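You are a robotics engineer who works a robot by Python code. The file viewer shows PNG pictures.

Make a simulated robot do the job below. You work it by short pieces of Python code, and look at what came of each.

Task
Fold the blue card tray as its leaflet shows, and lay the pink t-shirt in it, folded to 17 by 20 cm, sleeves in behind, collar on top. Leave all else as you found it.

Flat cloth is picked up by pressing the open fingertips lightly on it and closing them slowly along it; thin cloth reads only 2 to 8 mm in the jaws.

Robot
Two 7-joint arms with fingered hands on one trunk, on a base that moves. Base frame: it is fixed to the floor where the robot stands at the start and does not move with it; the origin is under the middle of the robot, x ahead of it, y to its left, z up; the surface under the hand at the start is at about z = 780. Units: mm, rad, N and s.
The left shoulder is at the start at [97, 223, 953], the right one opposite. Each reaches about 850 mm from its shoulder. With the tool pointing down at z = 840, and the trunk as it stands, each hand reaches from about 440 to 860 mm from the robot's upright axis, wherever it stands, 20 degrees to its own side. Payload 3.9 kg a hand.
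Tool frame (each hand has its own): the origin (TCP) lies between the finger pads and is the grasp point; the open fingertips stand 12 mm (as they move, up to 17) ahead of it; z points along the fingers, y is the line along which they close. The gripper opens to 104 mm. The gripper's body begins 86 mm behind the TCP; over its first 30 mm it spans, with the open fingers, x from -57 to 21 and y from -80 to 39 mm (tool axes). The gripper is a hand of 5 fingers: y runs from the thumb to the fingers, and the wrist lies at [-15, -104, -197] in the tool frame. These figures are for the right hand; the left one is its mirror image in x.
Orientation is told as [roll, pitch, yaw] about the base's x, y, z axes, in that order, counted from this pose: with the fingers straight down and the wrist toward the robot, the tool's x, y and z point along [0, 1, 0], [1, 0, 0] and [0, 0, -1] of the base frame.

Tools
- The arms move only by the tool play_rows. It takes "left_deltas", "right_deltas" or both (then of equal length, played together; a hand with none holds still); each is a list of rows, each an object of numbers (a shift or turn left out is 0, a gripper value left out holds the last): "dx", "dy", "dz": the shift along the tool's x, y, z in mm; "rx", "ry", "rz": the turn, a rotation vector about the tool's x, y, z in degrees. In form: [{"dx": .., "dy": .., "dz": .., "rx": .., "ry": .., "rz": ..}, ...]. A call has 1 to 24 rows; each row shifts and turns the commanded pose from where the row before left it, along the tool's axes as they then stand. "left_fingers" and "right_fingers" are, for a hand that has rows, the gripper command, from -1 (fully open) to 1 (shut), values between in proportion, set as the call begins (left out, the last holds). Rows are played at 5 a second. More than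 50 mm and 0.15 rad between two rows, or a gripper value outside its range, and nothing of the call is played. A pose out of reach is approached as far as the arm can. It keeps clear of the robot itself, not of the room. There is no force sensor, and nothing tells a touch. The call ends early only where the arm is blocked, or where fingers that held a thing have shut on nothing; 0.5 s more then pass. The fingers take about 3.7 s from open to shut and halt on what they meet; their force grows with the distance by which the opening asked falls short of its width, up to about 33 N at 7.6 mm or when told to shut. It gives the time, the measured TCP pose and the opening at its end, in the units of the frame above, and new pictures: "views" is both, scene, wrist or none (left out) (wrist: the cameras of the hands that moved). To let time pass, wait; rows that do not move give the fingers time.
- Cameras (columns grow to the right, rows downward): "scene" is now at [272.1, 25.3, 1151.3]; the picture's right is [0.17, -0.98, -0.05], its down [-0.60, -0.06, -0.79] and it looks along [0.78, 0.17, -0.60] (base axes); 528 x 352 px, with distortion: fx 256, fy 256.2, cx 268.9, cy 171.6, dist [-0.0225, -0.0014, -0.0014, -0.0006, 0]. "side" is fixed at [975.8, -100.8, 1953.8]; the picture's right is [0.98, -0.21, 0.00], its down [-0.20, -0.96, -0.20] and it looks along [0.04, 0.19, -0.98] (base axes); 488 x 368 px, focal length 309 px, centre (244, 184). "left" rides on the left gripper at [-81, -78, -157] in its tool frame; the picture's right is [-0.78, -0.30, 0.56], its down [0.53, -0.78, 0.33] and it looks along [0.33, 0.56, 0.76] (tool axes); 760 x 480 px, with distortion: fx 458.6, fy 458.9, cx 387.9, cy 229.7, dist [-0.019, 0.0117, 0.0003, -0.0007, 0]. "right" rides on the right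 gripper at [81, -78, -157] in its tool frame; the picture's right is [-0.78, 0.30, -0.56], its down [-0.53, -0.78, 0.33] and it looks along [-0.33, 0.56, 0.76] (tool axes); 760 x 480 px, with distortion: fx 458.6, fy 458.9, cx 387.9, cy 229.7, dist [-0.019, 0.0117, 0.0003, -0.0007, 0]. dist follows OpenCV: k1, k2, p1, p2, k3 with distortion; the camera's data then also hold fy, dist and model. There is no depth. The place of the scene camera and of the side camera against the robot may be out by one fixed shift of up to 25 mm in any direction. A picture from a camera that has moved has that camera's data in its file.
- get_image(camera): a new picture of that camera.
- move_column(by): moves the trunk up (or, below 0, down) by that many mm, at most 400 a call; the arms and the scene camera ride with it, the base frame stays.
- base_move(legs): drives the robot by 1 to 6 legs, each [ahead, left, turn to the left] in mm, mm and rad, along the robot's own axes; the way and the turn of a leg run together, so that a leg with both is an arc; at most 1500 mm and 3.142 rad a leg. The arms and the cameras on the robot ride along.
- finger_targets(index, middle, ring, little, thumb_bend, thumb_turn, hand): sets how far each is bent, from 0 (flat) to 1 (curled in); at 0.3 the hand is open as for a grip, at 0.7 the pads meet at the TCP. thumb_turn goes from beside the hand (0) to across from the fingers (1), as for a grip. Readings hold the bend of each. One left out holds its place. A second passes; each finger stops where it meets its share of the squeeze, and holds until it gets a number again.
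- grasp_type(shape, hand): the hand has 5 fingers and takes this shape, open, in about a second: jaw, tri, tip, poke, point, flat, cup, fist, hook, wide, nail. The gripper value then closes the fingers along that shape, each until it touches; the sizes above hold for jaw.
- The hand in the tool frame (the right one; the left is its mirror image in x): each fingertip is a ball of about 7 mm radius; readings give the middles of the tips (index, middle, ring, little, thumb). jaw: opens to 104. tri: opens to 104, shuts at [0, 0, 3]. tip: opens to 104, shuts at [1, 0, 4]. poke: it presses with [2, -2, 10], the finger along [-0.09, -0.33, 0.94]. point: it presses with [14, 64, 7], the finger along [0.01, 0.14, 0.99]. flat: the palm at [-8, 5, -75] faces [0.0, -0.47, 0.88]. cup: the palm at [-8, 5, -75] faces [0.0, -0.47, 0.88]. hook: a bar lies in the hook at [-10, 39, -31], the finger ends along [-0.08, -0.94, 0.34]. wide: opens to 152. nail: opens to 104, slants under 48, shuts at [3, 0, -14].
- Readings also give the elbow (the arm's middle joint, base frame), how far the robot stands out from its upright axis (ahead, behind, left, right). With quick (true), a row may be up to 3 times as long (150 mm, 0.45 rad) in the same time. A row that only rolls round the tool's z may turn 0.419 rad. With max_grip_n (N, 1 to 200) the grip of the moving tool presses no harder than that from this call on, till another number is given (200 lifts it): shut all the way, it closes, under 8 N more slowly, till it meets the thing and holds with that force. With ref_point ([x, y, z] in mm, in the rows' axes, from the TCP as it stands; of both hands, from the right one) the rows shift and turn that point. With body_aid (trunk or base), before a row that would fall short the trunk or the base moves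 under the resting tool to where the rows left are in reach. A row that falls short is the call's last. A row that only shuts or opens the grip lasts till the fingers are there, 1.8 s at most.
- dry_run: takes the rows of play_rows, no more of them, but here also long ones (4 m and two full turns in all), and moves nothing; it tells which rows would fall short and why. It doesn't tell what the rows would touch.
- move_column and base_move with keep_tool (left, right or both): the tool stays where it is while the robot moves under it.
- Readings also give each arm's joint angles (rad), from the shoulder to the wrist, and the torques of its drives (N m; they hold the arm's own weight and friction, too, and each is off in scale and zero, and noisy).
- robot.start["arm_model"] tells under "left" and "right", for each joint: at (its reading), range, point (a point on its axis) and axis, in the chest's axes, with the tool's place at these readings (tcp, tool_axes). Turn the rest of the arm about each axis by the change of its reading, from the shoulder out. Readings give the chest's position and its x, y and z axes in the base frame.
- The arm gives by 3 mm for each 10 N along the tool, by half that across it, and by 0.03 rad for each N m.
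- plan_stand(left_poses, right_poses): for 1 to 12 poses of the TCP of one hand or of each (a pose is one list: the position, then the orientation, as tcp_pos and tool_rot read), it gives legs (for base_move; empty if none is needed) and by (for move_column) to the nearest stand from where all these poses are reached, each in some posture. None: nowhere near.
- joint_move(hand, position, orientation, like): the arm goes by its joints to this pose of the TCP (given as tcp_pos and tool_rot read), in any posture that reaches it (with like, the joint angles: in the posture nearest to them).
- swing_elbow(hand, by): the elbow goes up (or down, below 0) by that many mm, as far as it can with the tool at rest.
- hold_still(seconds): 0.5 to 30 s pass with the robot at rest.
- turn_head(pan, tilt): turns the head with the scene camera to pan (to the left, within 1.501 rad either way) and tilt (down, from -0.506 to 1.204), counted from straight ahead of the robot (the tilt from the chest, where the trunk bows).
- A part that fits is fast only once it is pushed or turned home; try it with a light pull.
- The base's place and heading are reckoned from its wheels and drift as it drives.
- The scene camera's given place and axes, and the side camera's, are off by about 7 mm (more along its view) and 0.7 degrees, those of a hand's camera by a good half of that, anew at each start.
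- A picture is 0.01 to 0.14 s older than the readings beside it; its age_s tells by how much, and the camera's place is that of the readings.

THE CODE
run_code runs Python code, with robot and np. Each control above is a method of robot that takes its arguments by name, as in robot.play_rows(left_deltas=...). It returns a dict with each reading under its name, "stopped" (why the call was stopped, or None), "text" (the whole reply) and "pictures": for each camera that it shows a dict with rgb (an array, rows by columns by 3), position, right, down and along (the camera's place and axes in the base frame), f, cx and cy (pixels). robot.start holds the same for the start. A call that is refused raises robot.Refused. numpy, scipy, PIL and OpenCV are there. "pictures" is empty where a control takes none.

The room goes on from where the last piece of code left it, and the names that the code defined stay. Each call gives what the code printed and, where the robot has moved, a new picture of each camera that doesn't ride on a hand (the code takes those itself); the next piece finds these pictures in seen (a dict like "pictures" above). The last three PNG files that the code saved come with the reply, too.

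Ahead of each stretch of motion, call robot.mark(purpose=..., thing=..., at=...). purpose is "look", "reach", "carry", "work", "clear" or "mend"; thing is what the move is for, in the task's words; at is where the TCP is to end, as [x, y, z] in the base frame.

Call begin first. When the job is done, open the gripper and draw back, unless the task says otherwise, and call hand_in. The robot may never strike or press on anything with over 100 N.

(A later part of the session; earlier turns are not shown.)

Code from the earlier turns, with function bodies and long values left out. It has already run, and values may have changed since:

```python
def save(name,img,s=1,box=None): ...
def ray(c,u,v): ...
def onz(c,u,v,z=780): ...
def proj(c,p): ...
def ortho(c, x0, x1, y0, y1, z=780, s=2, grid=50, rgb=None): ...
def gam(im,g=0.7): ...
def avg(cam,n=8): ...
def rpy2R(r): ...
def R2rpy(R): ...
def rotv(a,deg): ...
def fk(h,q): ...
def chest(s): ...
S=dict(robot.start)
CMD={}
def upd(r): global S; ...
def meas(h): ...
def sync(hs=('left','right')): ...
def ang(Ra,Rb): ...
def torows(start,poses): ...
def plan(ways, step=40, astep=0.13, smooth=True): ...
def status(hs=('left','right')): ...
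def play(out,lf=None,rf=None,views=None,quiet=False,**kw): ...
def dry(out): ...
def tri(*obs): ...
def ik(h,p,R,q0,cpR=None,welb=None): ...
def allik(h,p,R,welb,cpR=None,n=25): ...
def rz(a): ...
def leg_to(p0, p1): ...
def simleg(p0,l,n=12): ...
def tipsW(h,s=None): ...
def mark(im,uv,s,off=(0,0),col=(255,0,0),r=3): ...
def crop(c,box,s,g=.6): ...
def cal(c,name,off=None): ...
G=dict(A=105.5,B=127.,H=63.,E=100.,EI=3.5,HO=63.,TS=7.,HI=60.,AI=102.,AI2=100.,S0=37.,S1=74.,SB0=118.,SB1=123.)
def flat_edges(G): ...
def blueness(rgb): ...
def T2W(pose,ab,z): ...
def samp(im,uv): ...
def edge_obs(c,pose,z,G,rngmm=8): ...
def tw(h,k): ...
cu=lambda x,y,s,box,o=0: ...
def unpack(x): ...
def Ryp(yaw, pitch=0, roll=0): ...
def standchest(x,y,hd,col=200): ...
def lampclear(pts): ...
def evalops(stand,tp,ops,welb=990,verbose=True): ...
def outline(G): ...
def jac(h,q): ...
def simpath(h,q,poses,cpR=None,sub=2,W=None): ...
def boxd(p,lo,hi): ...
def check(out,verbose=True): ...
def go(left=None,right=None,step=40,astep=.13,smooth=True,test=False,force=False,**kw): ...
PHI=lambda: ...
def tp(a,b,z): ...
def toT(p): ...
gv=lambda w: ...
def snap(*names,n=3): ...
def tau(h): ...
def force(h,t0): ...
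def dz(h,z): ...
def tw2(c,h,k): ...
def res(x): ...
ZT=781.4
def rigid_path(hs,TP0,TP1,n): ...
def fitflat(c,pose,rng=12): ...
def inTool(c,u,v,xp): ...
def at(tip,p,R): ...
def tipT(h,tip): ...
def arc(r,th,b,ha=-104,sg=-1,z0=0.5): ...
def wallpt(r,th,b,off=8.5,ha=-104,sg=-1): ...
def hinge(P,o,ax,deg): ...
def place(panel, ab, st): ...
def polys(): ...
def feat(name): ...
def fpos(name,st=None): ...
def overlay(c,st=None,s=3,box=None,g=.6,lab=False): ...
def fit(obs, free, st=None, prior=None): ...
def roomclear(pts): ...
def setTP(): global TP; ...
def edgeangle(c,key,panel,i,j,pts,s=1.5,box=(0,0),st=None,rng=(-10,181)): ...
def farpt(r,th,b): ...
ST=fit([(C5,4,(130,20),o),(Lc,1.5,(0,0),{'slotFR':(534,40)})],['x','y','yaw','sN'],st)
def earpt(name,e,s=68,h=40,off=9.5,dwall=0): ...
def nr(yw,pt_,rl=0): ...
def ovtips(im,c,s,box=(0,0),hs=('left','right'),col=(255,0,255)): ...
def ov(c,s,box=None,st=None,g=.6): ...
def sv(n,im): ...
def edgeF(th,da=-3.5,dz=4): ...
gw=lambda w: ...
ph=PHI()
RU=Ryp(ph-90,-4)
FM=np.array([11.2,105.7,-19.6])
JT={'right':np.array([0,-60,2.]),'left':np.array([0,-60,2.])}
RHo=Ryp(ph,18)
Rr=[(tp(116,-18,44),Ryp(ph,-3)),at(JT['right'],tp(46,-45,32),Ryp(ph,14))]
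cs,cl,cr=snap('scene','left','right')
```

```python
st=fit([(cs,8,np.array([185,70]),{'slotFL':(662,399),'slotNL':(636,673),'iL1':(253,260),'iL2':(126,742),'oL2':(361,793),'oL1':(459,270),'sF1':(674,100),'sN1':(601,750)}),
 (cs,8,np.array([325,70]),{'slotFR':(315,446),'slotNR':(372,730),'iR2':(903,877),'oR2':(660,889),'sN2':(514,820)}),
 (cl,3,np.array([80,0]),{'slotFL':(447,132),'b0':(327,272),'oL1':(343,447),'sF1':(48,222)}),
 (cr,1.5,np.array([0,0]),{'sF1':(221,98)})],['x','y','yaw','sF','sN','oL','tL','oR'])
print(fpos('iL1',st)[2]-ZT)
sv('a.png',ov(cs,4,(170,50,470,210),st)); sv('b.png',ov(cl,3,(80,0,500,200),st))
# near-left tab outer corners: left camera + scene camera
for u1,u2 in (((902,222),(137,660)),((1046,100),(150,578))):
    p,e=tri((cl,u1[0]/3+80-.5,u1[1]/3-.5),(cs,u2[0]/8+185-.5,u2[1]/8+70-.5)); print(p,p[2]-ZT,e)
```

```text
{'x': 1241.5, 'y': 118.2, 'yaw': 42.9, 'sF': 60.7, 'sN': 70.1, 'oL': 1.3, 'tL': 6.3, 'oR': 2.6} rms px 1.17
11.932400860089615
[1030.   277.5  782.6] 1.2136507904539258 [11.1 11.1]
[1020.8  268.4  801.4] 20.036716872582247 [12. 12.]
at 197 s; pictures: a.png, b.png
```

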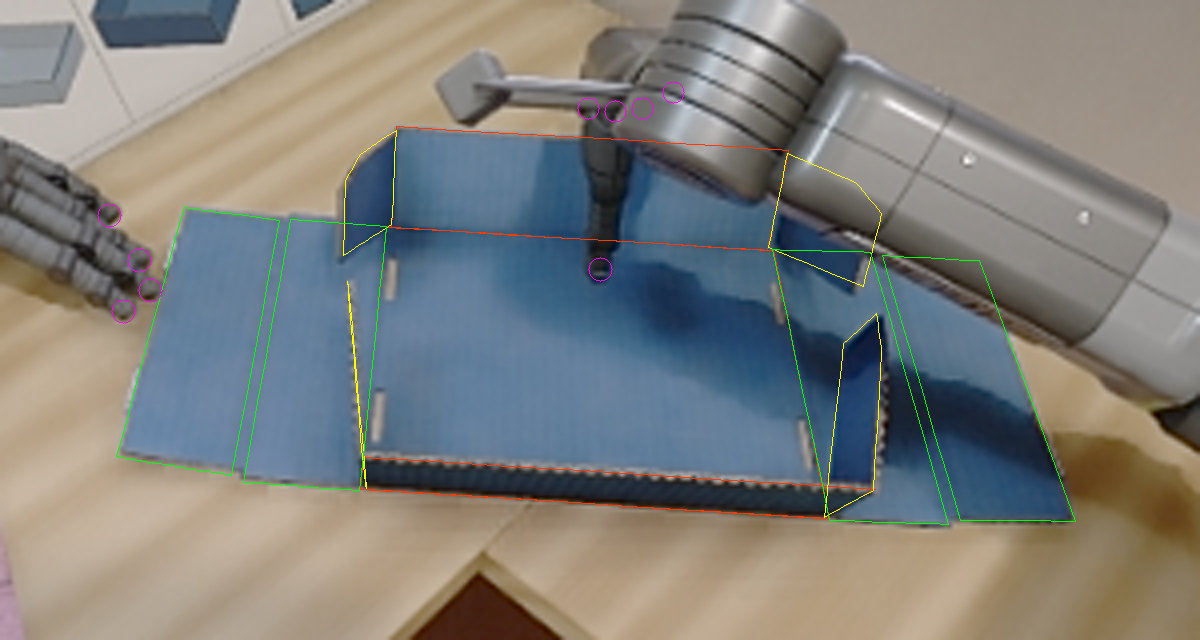

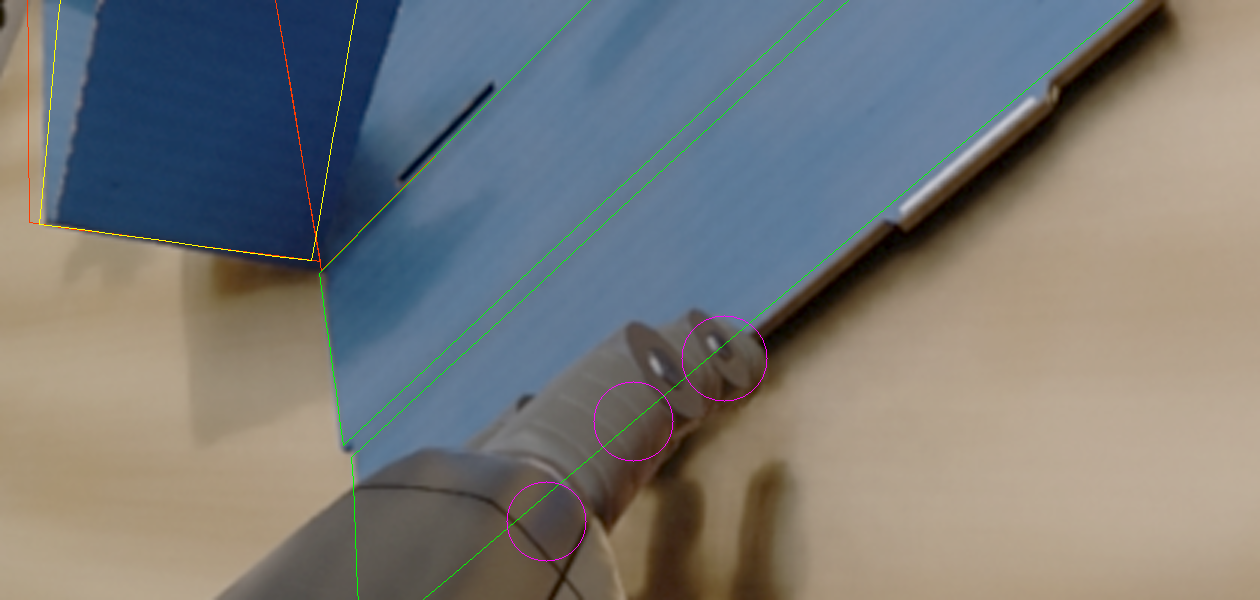

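```python
ST.update(st); ST['oR']=1; setTP(); ph=PHI()
print(toT(tipsW('left')).round(1))
RHo=Ryp(ph,18); RU=Ryp(ph-90,-4)
Rr=[at(JT['right'],tp(37,-42,20),Ryp(ph,17)),at(JT['right'],tp(35,-45,10),RHo),at(JT['right'],tp(35,-45,1),RHo)]
L=[at(FM,tp(20,271,13),RU),at(FM,tp(16,272,8),RU),at(FM,tp(16,270,6),RU)]
robot.mark(purpose='reach',thing='blue card tray: hold the floor with the thumb and the far wall with the fingers',at=[float(v) for v in Rr[-1][0]])
t0R=tau('right')
go(left=L,right=Rr,step=[22,10,5])
print(toT(tipsW('right')).round(1), force('right',t0R))
upd(robot.finger_targets(index=.55,middle=.55,ring=.55,little=.5,hand='right')); status(['right'])
print(S['right_bend'],toT(tipsW('right')).round(1), force('right',t0R)); print(toT(tipsW('left')).round(1))
cs,cl,cr=snap('scene','left','right')
ST.update(sF=85)
sv('a.png',ov(cs,4,(170,50,470,210))); sv('b.png',ov(cl,1.5)); sv('c.png',ov(cr,1.5))
```

```text
[[ -4.5 272.4  22.5]
 [ 19.6 262.9  16.3]
 [ 40.2 273.1  20.6]
 [ 61.8 293.   35.5]
 [  7.4 452.8  25.2]]
 check left 5 rows; least clearance leaflet 81 | limit j6 0.50 | err 0 | elbow z 993..998 end [705. 280. 993.]
 check right 5 rows; least clearance drawer 53 | limit j4 0.63 | err 0 | elbow z 944..953 end [1302. -267.  944.]
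left tcp [988.2 397.1 774.5] rpy [ -0.1   4.  -47.3] err [-0.4 -0.5 -0.7] 0.2deg w 165.0 elbow [704.0, 280.0, 993.0] q [1.38, 0.44, -1.18, 0.82, 1.76, -1.49, -1.48]
right tcp [1340.1  147.3  810.4] rpy [  0.1 -18.   42.5] err [ 0.9 -0.2  7.6] 0.4deg w 98.8 elbow [1302.0, -268.0, 950.0] q [1.04, 0.86, -1.09, 1.88, 0.28, -1.26, 1.24]
[[150.6 -40.5  45.5]
 [149.1 -57.7  43.6]
 [148.1 -74.1  46.9]
 [139.6 -89.   64.1]
 [ 34.3 -45.6   8.8]] [-1.1  1.6 11.8]
right tcp [1340.   147.   809.8] rpy [  0.  -17.5  42.6] err [ 0.8 -0.5  7. ] 0.6deg w 83.0 elbow [1302.0, -267.0, 951.0] q [1.05, 0.86, -1.09, 1.88, 0.29, -1.26, 1.23]
[0.45, 0.55, 0.64, 0.4, 0.33, 0.97] [[129.  -38.9  32.5]
 [118.4 -57.4  33. ]
 [105.7 -73.6  34.5]
 [131.1 -96.3  54.8]
 [ 33.9 -45.9   8.7]] [ 0.   5.1 10. ]
[[ -8.8 278.3  11.4]
 [ 15.1 266.9   7.4]
 [ 35.9 278.4   9.5]
 [ 57.7 298.2  24.4]
 [  5.1 458.5  13.8]]
at 200 s; pictures: scene, side, a.png, b.png, c.png
```

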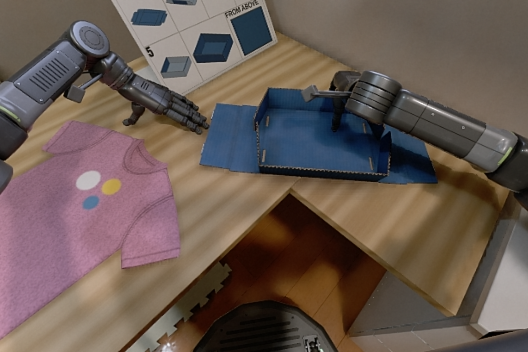

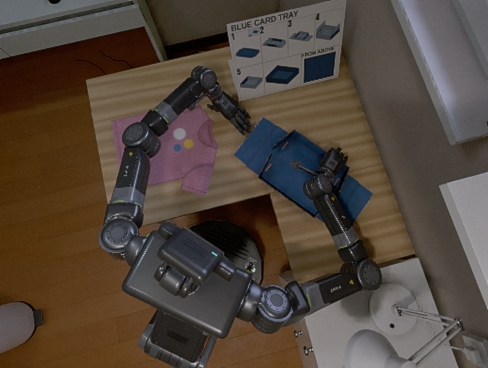

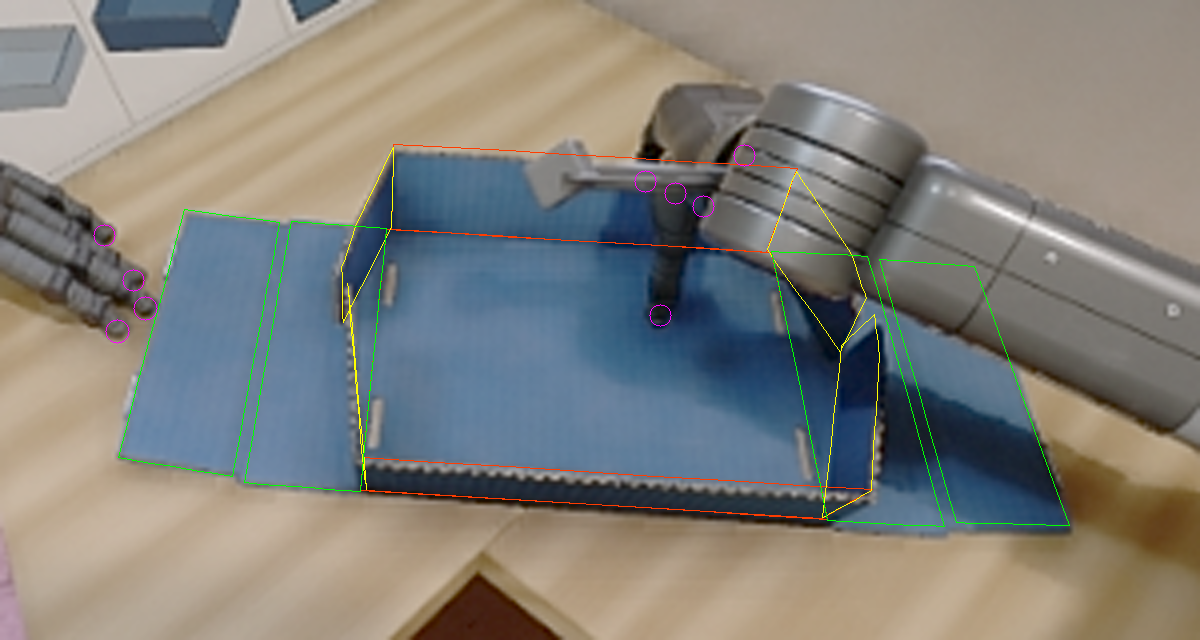

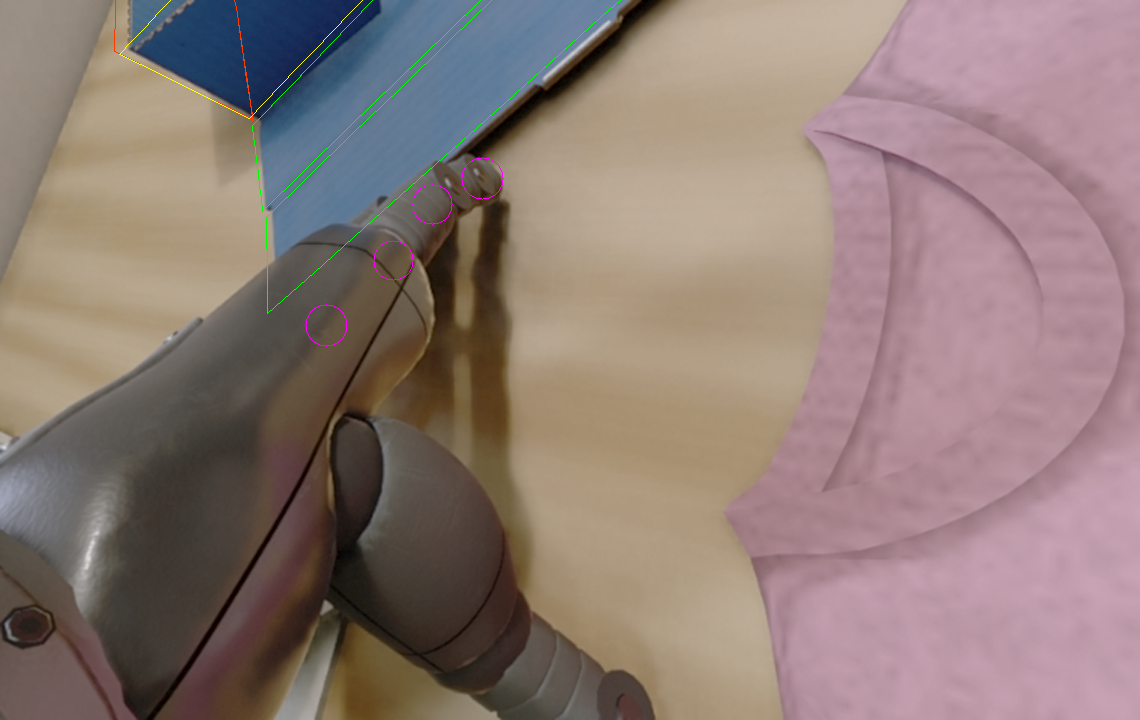

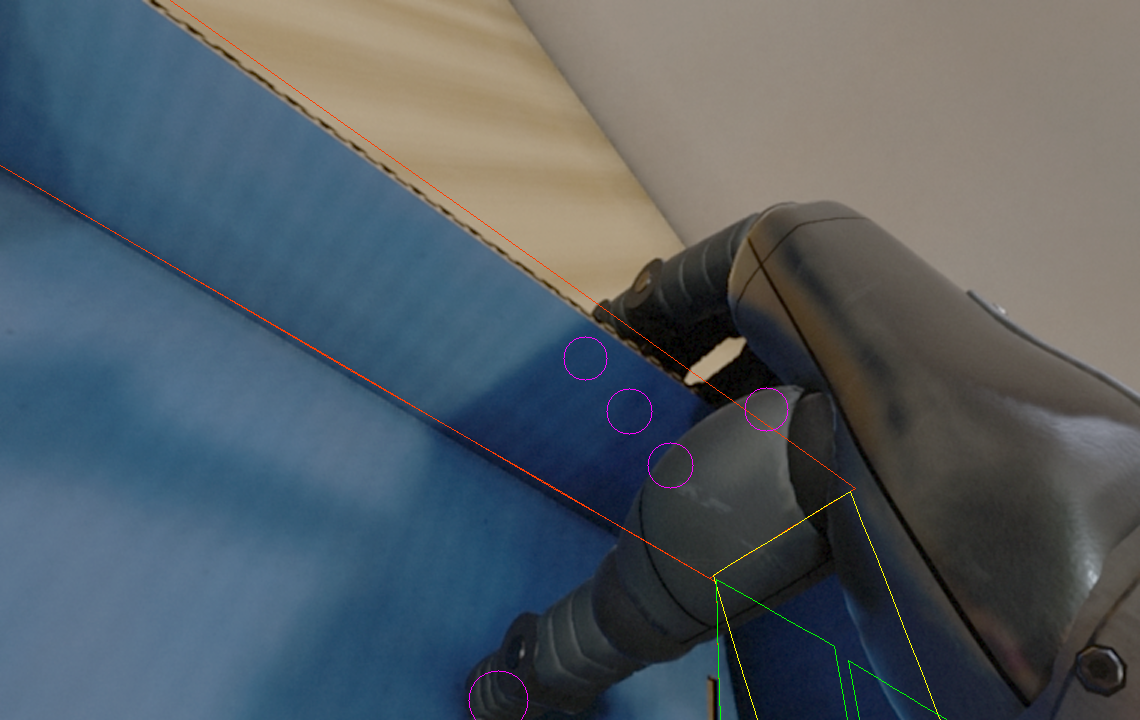

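```python
st=fit([(cs,4,np.array([170,50]),{'slotFL':(390,285),'slotNL':(375,423),'slotNR':(803,455),'iL1':(184,213),'iL2':(117,461),'sF1':(394,152),'sN1':(363,463),'iR2':(1071,531),'sN2':(873,496)}),
 (cl,1.5,np.array([0,0]),{'b0':(259,119),'oL1':(270,211)})],['x','y','yaw','sF','sN','oL','tL'])
ST.update(st); setTP(); ph=PHI(); print(fpos('iL1')[2]-ZT, toT(tipsW('left')).round(1))
RU=Ryp(ph-90,-4)
L=[at(FM,tp(18,263,6.3),RU),at(FM,tp(18,257,6.5),RU),at(FM,tp(18,251,7),RU)]
robot.mark(purpose='work',thing='blue card tray: raise the left end wall',at=[float(v) for v in L[-1][0]])
t0L=tau('left')
go(left=L,step=6)
print(toT(tipsW('left')).round(1), force('left',t0L))
cs,cl=snap('scene','left')
sv('a.png',ov(cs,6,(170,60,350,190))); sv('b.png',ov(cl,3,(80,0,500,200)))
```

```text
{'x': 1239.0, 'y': 115.8, 'yaw': 42.7, 'sF': 89.7, 'sN': 69.9, 'oL': -1.0, 'tL': 10.0} rms px 0.46
11.238850317859715 [[ -6.4 278.2  11.4]
 [ 17.5 267.    7.4]
 [ 38.3 278.6   9.5]
 [ 60.  298.4  24.4]
 [  6.7 458.5  13.8]]
 check left 6 rows; least clearance leaflet 80 | limit j6 0.52 | err 0 | elbow z 992..993 end [710. 277. 992.]
left tcp [999.6 384.5 776.1] rpy [ -0.1   3.9 -47.2] err [-1.9  0.9 -0.1] 0.2deg w 165.0 elbow [706.0, 279.0, 991.0] q [1.37, 0.43, -1.18, 0.87, 1.76, -1.48, -1.44]
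[[ -6.4 261.5  13. ]
 [ 16.7 256.4   5.1]
 [ 38.  260.1  11.5]
 [ 59.9 281.8  26. ]
 [  6.3 441.8  15. ]] [-3.8  3.3  1. ]
at 202 s; pictures: scene, side, a.png, b.png
```

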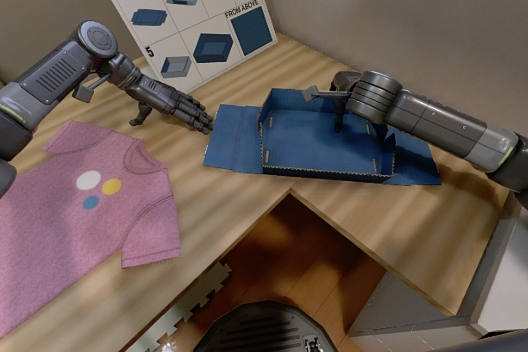

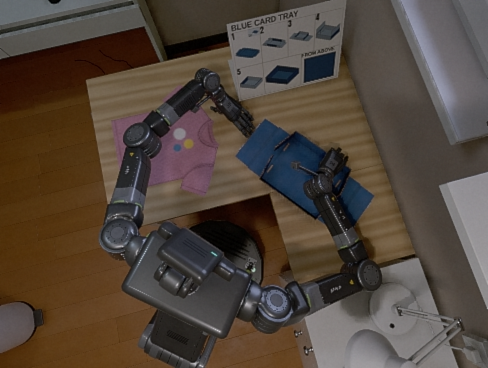

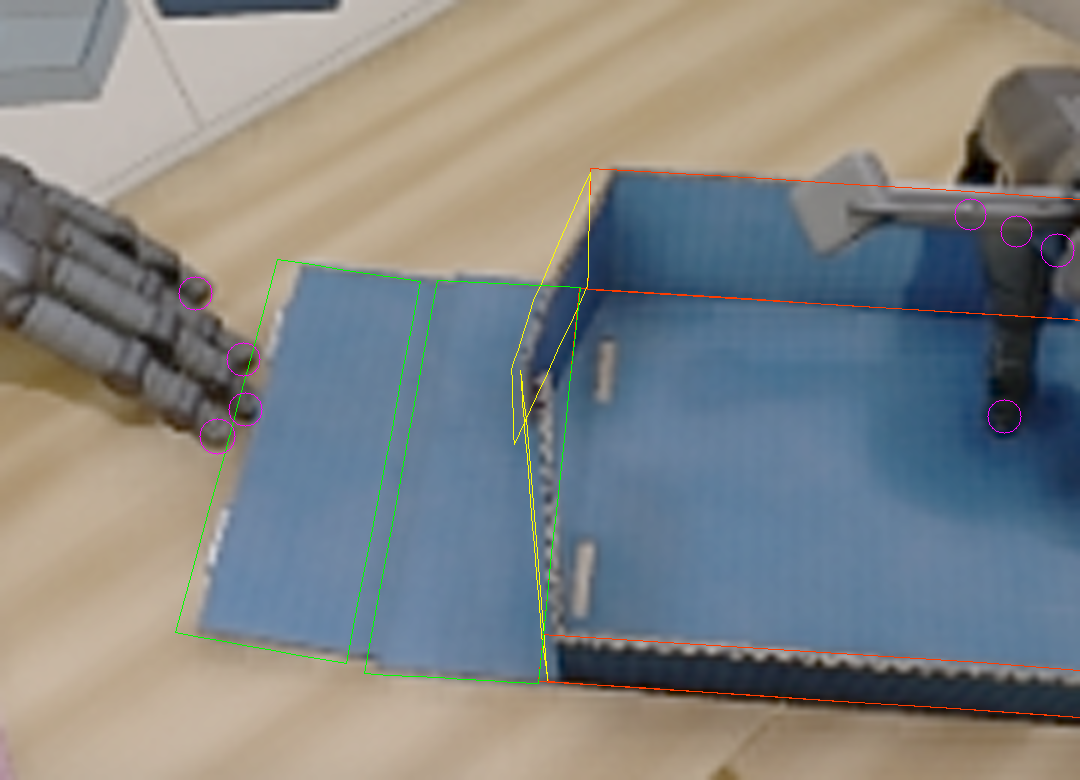

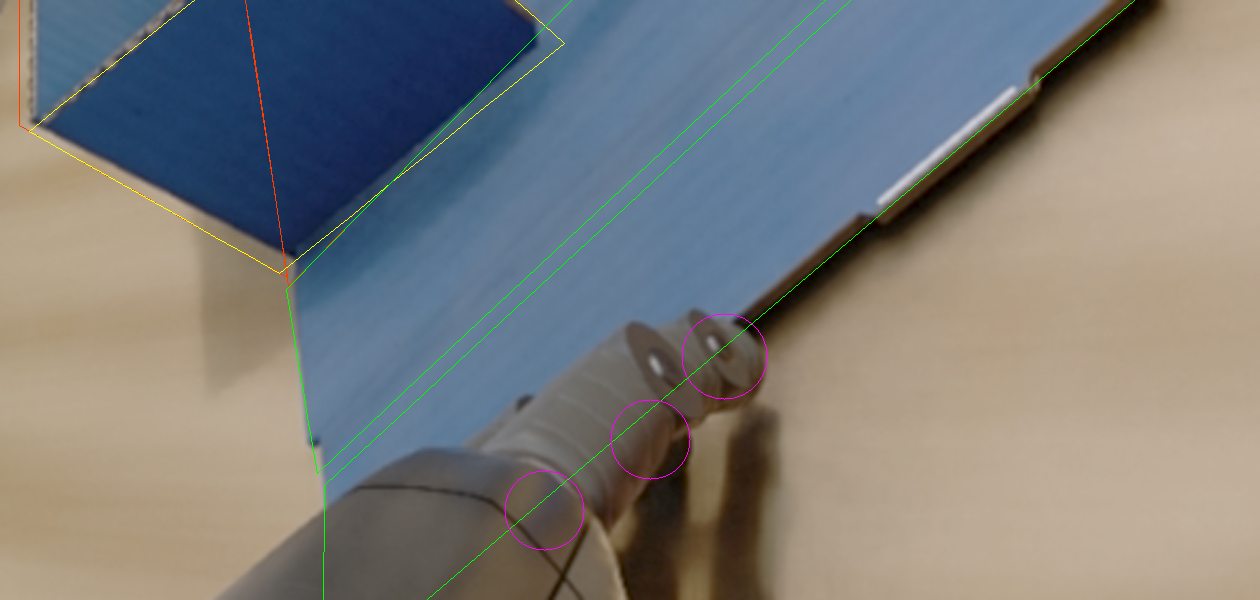

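```python
L=[at(FM,tp(18,251.5,12),RU),at(FM,tp(18,250,18),RU),at(FM,tp(18,247,25),RU)]
go(left=L,step=8)
print(toT(tipsW('left')).round(1), force('left',t0L))
cs,cl=snap('scene','left')
sv('a.png',ov(cs,6,(170,60,350,190))); sv('b.png',ov(cl,3,(80,0,500,200)))
```

```text
check left 3 rows; least clearance leaflet 82 | limit j6 0.51 | err 0 | elbow z 993..998 end [709. 279. 998.]
left tcp [1004.1  380.2  794. ] rpy [ -0.1   4.2 -47.2] err [-0.2 -0.5 -0.2] 0.3deg w 165.0 elbow [705.0, 281.0, 997.0] q [1.39, 0.44, -1.17, 0.91, 1.75, -1.49, -1.39]
[[ -6.1 255.2  30.4]
 [ 15.8 239.5  30.8]
 [ 38.  253.9  29.2]
 [ 60.3 275.4  43.5]
 [  6.7 435.5  33.3]] [-0.6  1.2 -0.7]
at 203 s; pictures: scene, side, a.png, b.png
```

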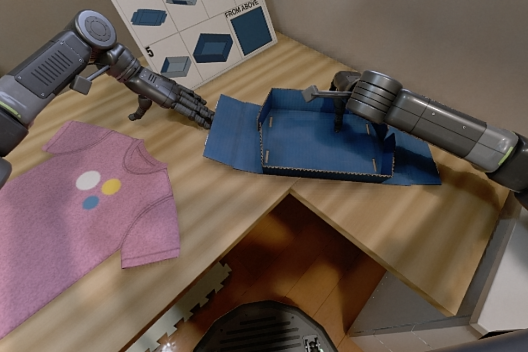

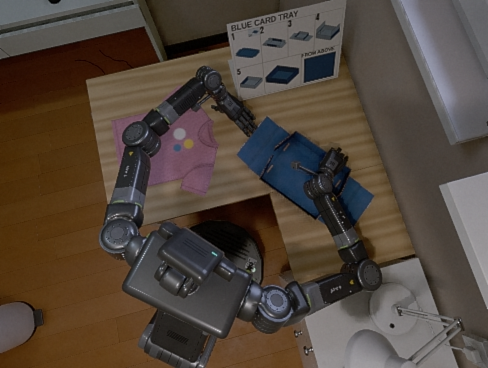

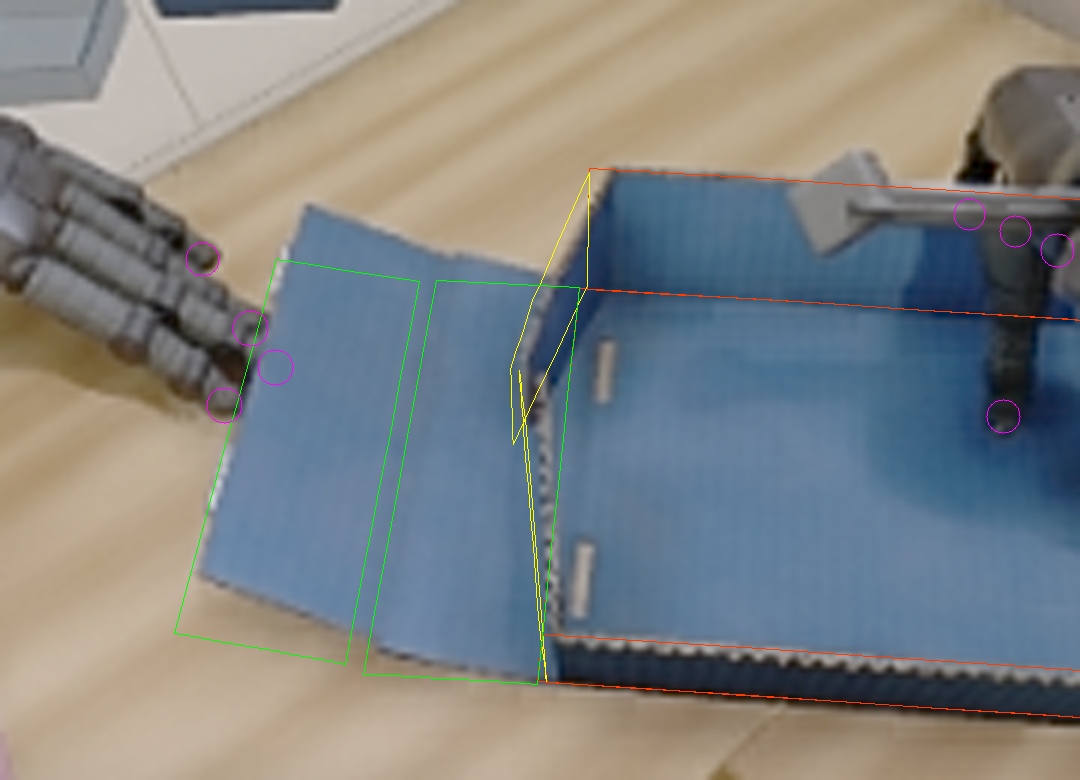

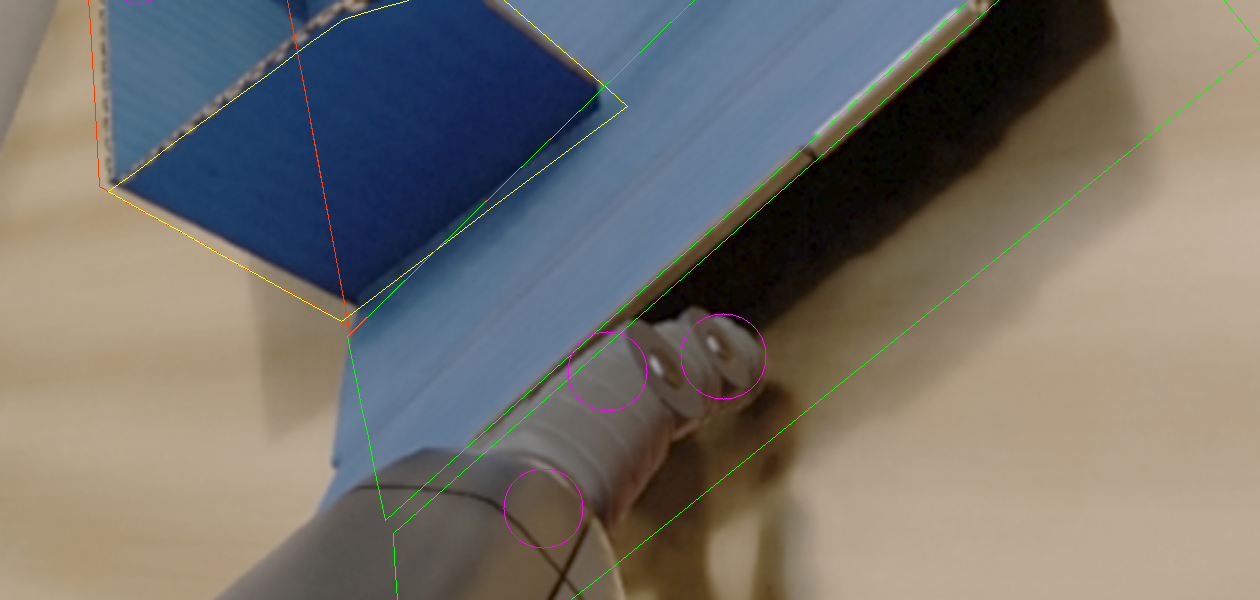

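```python
ST['iL']=0
st=fit([(cs,6,np.array([170,60]),{'slotFL':(605,371),'slotNL':(584,580),'iL1':(307,205),'iL2':(199,575),'oL2':(379,648),'oL1':(455,253),'sF1':(613,169),'sN1':(556,640)}),
 (cl,3,np.array([80,0]),{'b0':(356,305),'oL1':(333,464)})],['x','y','yaw','sF','sN','oL','tL'],prior={'yaw':(42.7,.3)})
ST.update(st); setTP(); ph=PHI(); print(fpos('iL1')[2]-ZT, toT(tipsW('left')).round(1),toT(tipsW('right')).round(1))
sv('a.png',ov(cs,6,(170,60,350,190)))
```

```text
{'x': 1242.4, 'y': 108.2, 'yaw': 42.3, 'sF': 87.6, 'sN': 70.0, 'oL': 11.4, 'tL': 16.4} rms px 0.71
46.09104485909245 [[ -4.8 263.1  30.4]
 [ 17.1 247.6  30.8]
 [ 39.3 262.   29.2]
 [ 61.4 283.7  43.5]
 [  6.9 443.4  33.3]] [[135.2 -31.   31.4]
 [124.8 -49.6  32.1]
 [111.9 -65.4  34.1]
 [138.3 -88.8  55. ]
 [ 38.  -43.    9.2]]
at 203 s; pictures: a.png
```

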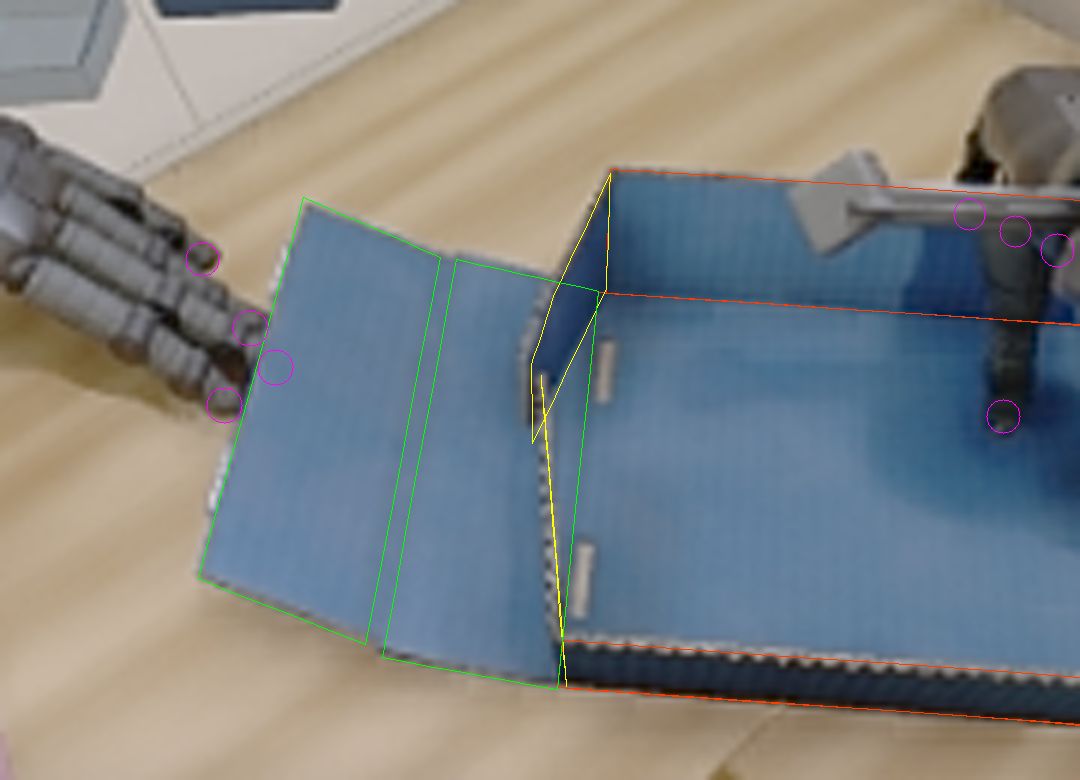

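```python
def uz(u,z,a=10,end=1): return tp(a,end*(G['B']-u),z)
def tipz(y): return np.interp(y,[7,20,30,40,59,83,100],[4,6.5,7.5,7.5,3.5,-13,-21])
n=22; L=[]
for k in range(1,n+1):
    s=k/n; y=100+(29.5-100)*s
    u=np.interp(s,[0,.25,.5,.75,1],[-128,-101,-76,-52,-28]); z=np.interp(s,[0,.25,.5,.75,1],[29,43,57,69,77]); p=np.interp(s,[0,.25,.5,.75,1],[-4,5,15,27,33])
    L.append(at(np.array([0,y,tipz(y)]),uz(u,z,6-6*s),Ryp(ph-90,p)))
print(np.array([toT(p)[0] for p,R in L])[::3].round(0), toT(CMD['left'][0]))
Rr=[(CMD['right'][0]-[0,0,2.5],None)]+[(None,None)]*(n-1)
r=go(left=L,right=Rr,step=45,test=True)
if 'every row' in r['text']:
    robot.mark(purpose='work',thing='blue card tray: raise the left end wall',at=[float(v) for v in L[-1][0]])
    go(left=L,right=Rr,step=45,lf=gw(44))
    print(S['left_fingertips'],toT(tipsW('left')).round(1),toT(tipsW('right')).round(1),force('left',t0L))
    cs,cl,cr=snap('scene','left','right')
    sv('a.png',ov(cs,5,(170,30,410,200))); sv('b.png',ov(cl,1.5)); sv('c.png',ov(cr,1.5))
```

```text
[[  6. 347.  16.]
 [  5. 321.  20.]
 [  4. 296.  27.]
 [  3. 273.  36.]
 [  2. 250.  45.]
 [  2. 227.  52.]
 [  1. 205.  60.]
 [ -0. 183.  67.]] [[  7.5 361.8  12.8]]
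 check left 22 rows; least clearance desk 82 | limit j6 0.52 | err 0 | elbow z 940..995 end [735. 249. 940.]
 check right 22 rows; least clearance drawer 53 | limit j4 0.65 | err 0 | elbow z 944..944 end [1301. -267.  944.]
dry: every row is in reach
left fingertips at the last pose, as now bent (base frame): [[1154.0, 185.0, 923.0], [1178.0, 190.0, 932.0], [1188.0, 213.0, 923.0], [1186.0, 246.0, 922.0], [1066.0, 300.0, 816.0]]
right fingertips at the last pose, as now bent (base frame): [[1362.0, 176.0, 805.0], [1367.0, 156.0, 805.0], [1368.0, 136.0, 807.0], [1403.0, 135.0, 828.0], [1300.0, 103.0, 781.0]]
 check left 22 rows; least clearance desk 82 | limit j6 0.52 | err 0 | elbow z 940..995 end [735. 249. 940.]
 check right 22 rows; least clearance drawer 53 | limit j4 0.65 | err 0 | elbow z 944..944 end [1301. -267.  944.]
left tcp [1118.6  242.8  849.3] rpy [ -0.1 -33.2 -47.8] err [-0.3 -1.   0.7] 0.3deg w 44.5 elbow [732.0, 252.0, 940.0] q [1.2, 0.3, -0.93, 1.0, 2.11, -1.34, -1.37]
right tcp [1340.7  145.6  809. ] rpy [ -0.1 -17.   42.8] err [ 1.5 -1.9  8.7] 1.0deg w 76.2 elbow [1302.0, -267.0, 951.0] q [1.05, 0.86, -1.09, 1.88, 0.3, -1.26, 1.22]
[[-5.9, 28.4, 4.1], [10.7, 29.0, 4.6], [28.4, 30.2, 1.5], [44.1, 32.2, -12.5], [0.8, -29.3, 2.9]] [[ -6.8 156.9  80. ]
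 [  9.8 156.   79.9]
 [ 27.5 156.7  83.1]
 [ 43.2 162.6  95.9]
 [ -0.  205.8  49.4]] [[126.5 -29.8  29. ]
 [124.7 -49.8  32.1]
 [124.8 -65.1  35.8]
 [138.2 -89.   54.8]
 [ 37.4 -44.6   9.5]] [ 2.5  3.7 -1.3]
at 208 s; pictures: scene, side, a.png, b.png, c.png
```

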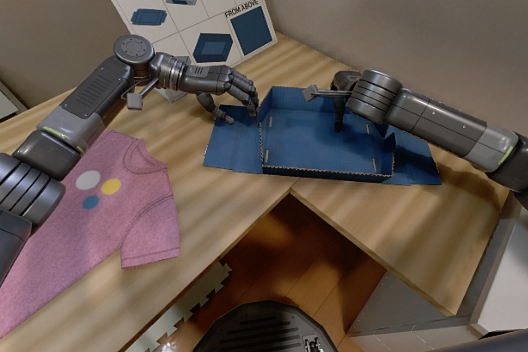

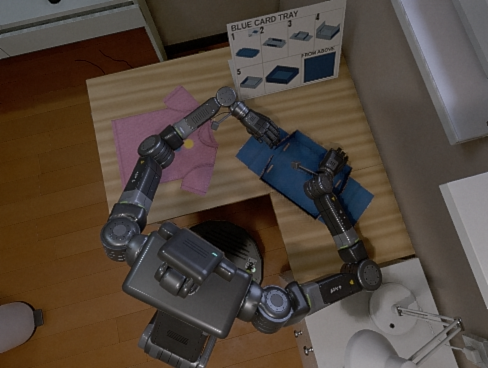

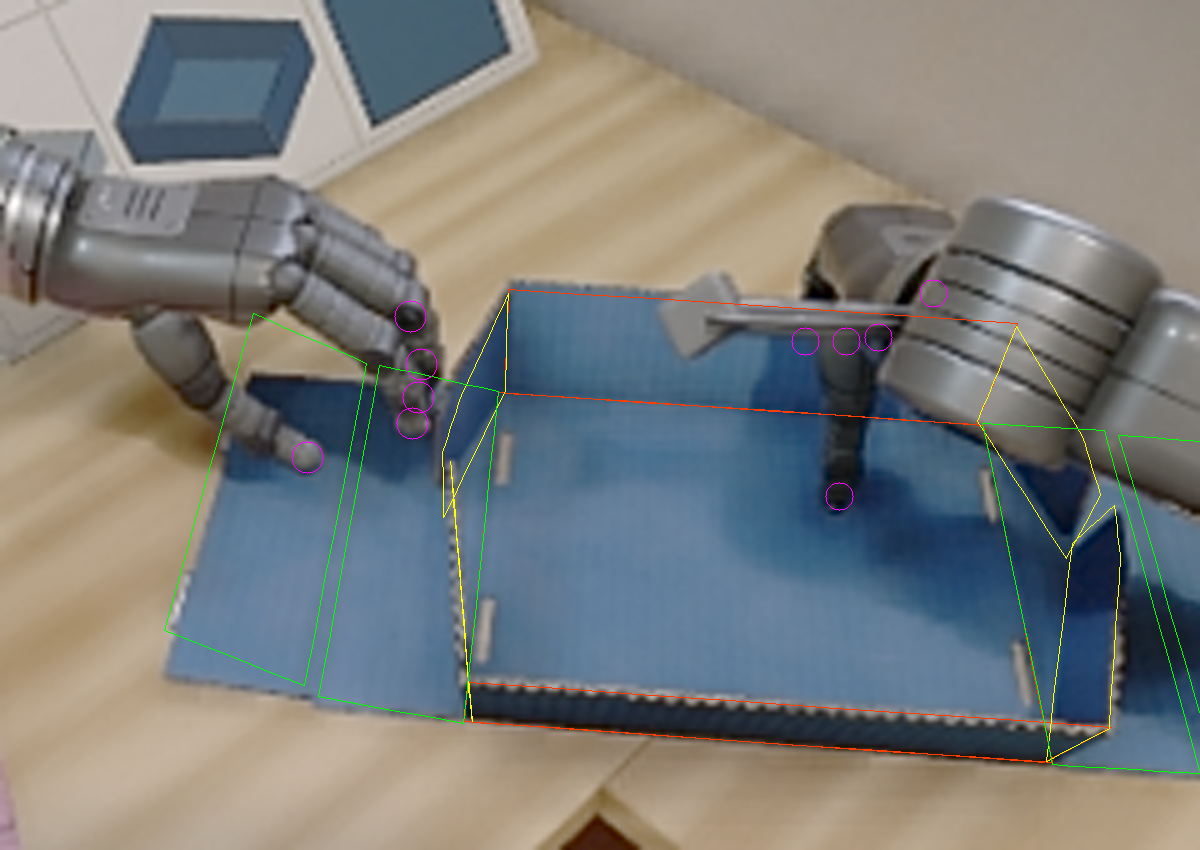

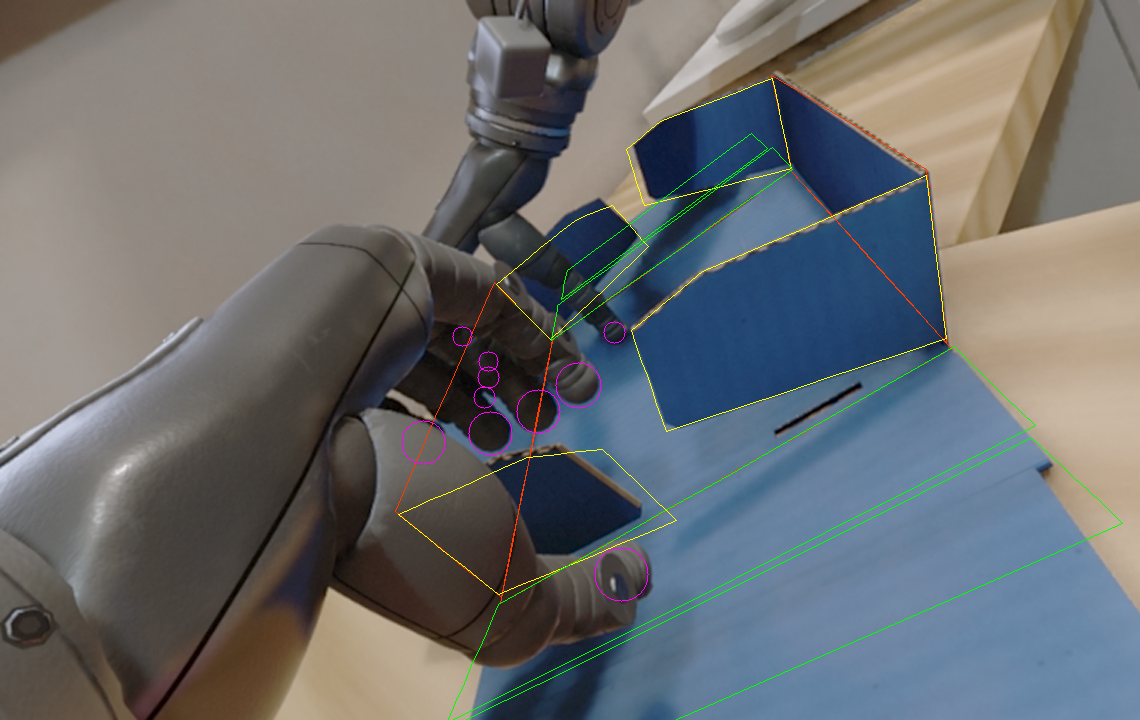

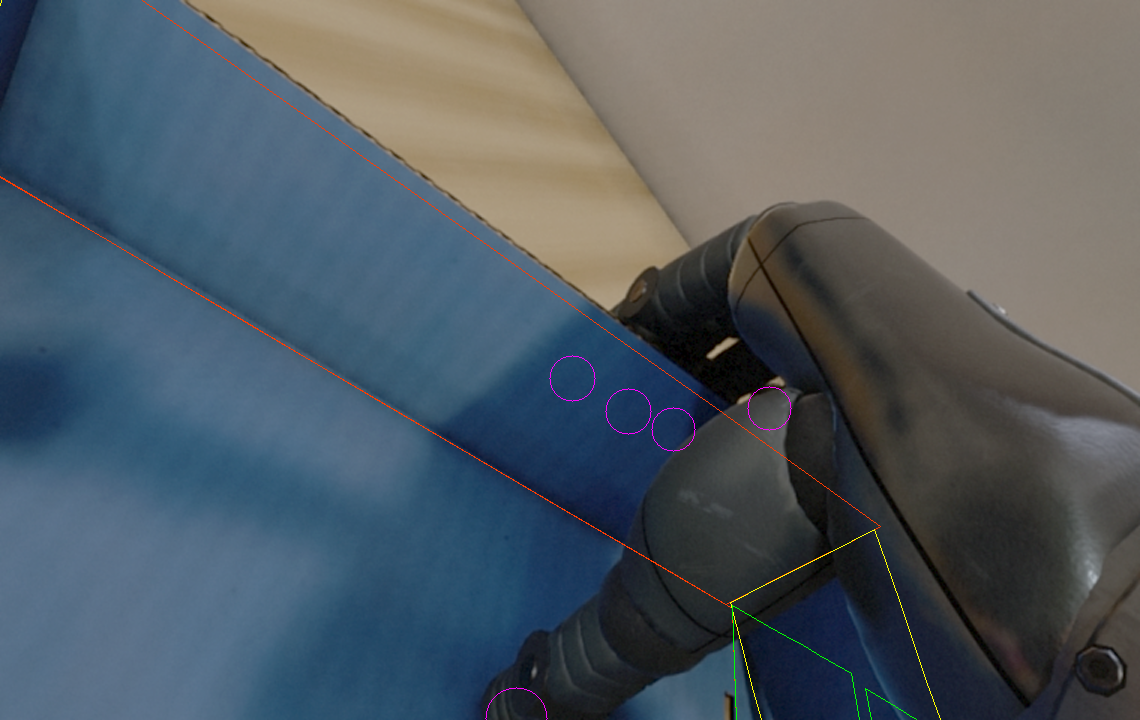

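```python
st=fit([(cs,5,np.array([170,30]),{'slotFL':(504,458),'slotNL':(486,630),'slotNR':(1022,673),'slotFR':(989,495),'iL1':(250,376),'iL2':(166,678),'oL2':(315,711),'sF1':(510,282),'sN1':(466,685)}),
 (cl,1.5,np.array([0,0]),{'slotNL':(818,408),'oL2':(1052,464),'sN1':(928,173),'sN2':(777,75)})],['x','y','yaw','sF','sN','oL','tL'],prior={'yaw':(42.5,.5)})
ST.update(st); setTP(); ph=PHI(); print(fpos('iL1')[2]-ZT, S['left_bend'],S['right_bend'])
def onplane(c,u,v,p0,n):
    o,d=ray(c,u,v); return o+d*((p0-o)@n)/(d@n)
p,R=meas('left'); T=tipsW('left')
for nm,(x,y) in dict(MCP=(287,275),PIP=(368,345),DIP=(398,385),tip=(412,423)).items():
    q=onplane(cs,x/5+170-.5,y/5+30-.5,T[0],R[:,0]); print(nm,toT(q).round(0),(R.T@(q-p)).round(0))
for nm,(x,y) in dict(TB=(160,325),TM=(200,390),TI=(262,430),tip=(306,457)).items():
    q=onplane(cs,x/5+170-.5,y/5+30-.5,T[4],R[:,0]); print(nm,toT(q).round(0),(R.T@(q-p)).round(0))
sv('a.png',ov(cs,6,(170,50,350,190)))
```

```text
{'x': 1242.8, 'y': 107.6, 'yaw': 41.9, 'sF': 82.9, 'sN': 68.7, 'oL': -0.3, 'tL': 4.0} rms px 0.88
5.564140712061089 [0.53, 0.53, 0.53, 0.53, 0.52, 1.0] [0.51, 0.55, 0.54, 0.39, 0.34, 0.99]
MCP [[ -8. 203. 151.]] [ -6.  29. -80.]
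PIP [[ -8. 174. 120.]] [ -6.  37. -38.]
DIP [[ -8. 163. 101.]] [ -6.  35. -16.]
tip [[ -8. 158.  80.]] [-6. 28.  4.]
TB [[ -2. 260. 118.]] [  1. -36. -84.]
TM [[ -2. 249.  85.]] [  1. -46. -50.]
TI [[ -2. 225.  64.]] [  1. -37. -19.]
tip [[ -2. 207.  49.]] [  1. -30.   3.]
at 208 s; pictures: a.png
```

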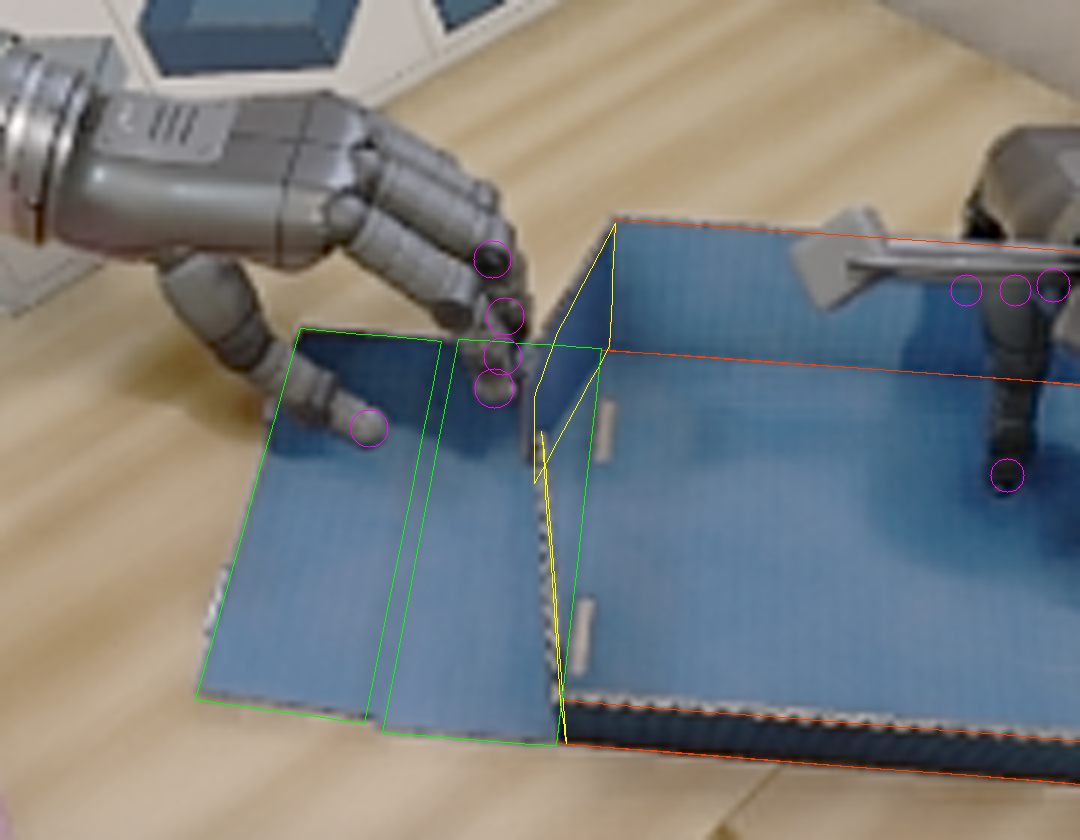

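```python
LT=np.array([0.8,-29.3,2.9]); R33=Ryp(ph-90,33)
L=[at(LT,uz(-125,34,0),R33),at(LT,uz(-146,20,0),R33),at(LT,uz(-146,7.5,0),R33),at(LT,uz(-135.5,7,0),R33)]
r=go(left=L,step=[30,20,8,4],test=True)
if 'every row' in r['text']:
    robot.mark(purpose='mend',thing='blue card tray: get under the left end flap again',at=[float(v) for v in L[-1][0]])
    t0L=tau('left')
    go(left=L,step=[30,20,8,4])
    print(toT(tipsW('left')).round(1),force('left',t0L))
    cs,cl=snap('scene','left')
    sv('a.png',ov(cs,6,(160,50,340,190))); sv('b.png',ov(cl,3,(240,230,600,480)))
```

```text
check left 9 rows; least clearance desk 61 | limit j6 0.52 | err 0 | elbow z 938..944 end [729. 250. 938.]
dry: every row is in reach
left fingertips at the last pose, as now bent (base frame): [[1095.0, 260.0, 820.0], [1108.0, 272.0, 820.0], [1120.0, 283.0, 823.0], [1127.0, 298.0, 835.0], [1067.0, 301.0, 789.0]]
 check left 9 rows; least clearance desk 61 | limit j6 0.52 | err 0 | elbow z 938..944 end [729. 250. 938.]
left tcp [1080.3  285.7  808.8] rpy [ -0.1 -33.  -48.1] err [-2.4  0.6  2. ] 0.1deg w 44.0 elbow [724.0, 253.0, 937.0] q [1.19, 0.33, -0.92, 0.82, 2.14, -1.46, -1.55]
[[ -8.1 215.1  39.4]
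 [  8.5 214.3  39.3]
 [ 26.2 214.9  42.5]
 [ 41.9 220.9  55.3]
 [ -1.9 264.2   8.1]] [-2.7  2.2  3.4]
at 210 s; pictures: scene, side, a.png, b.png
```

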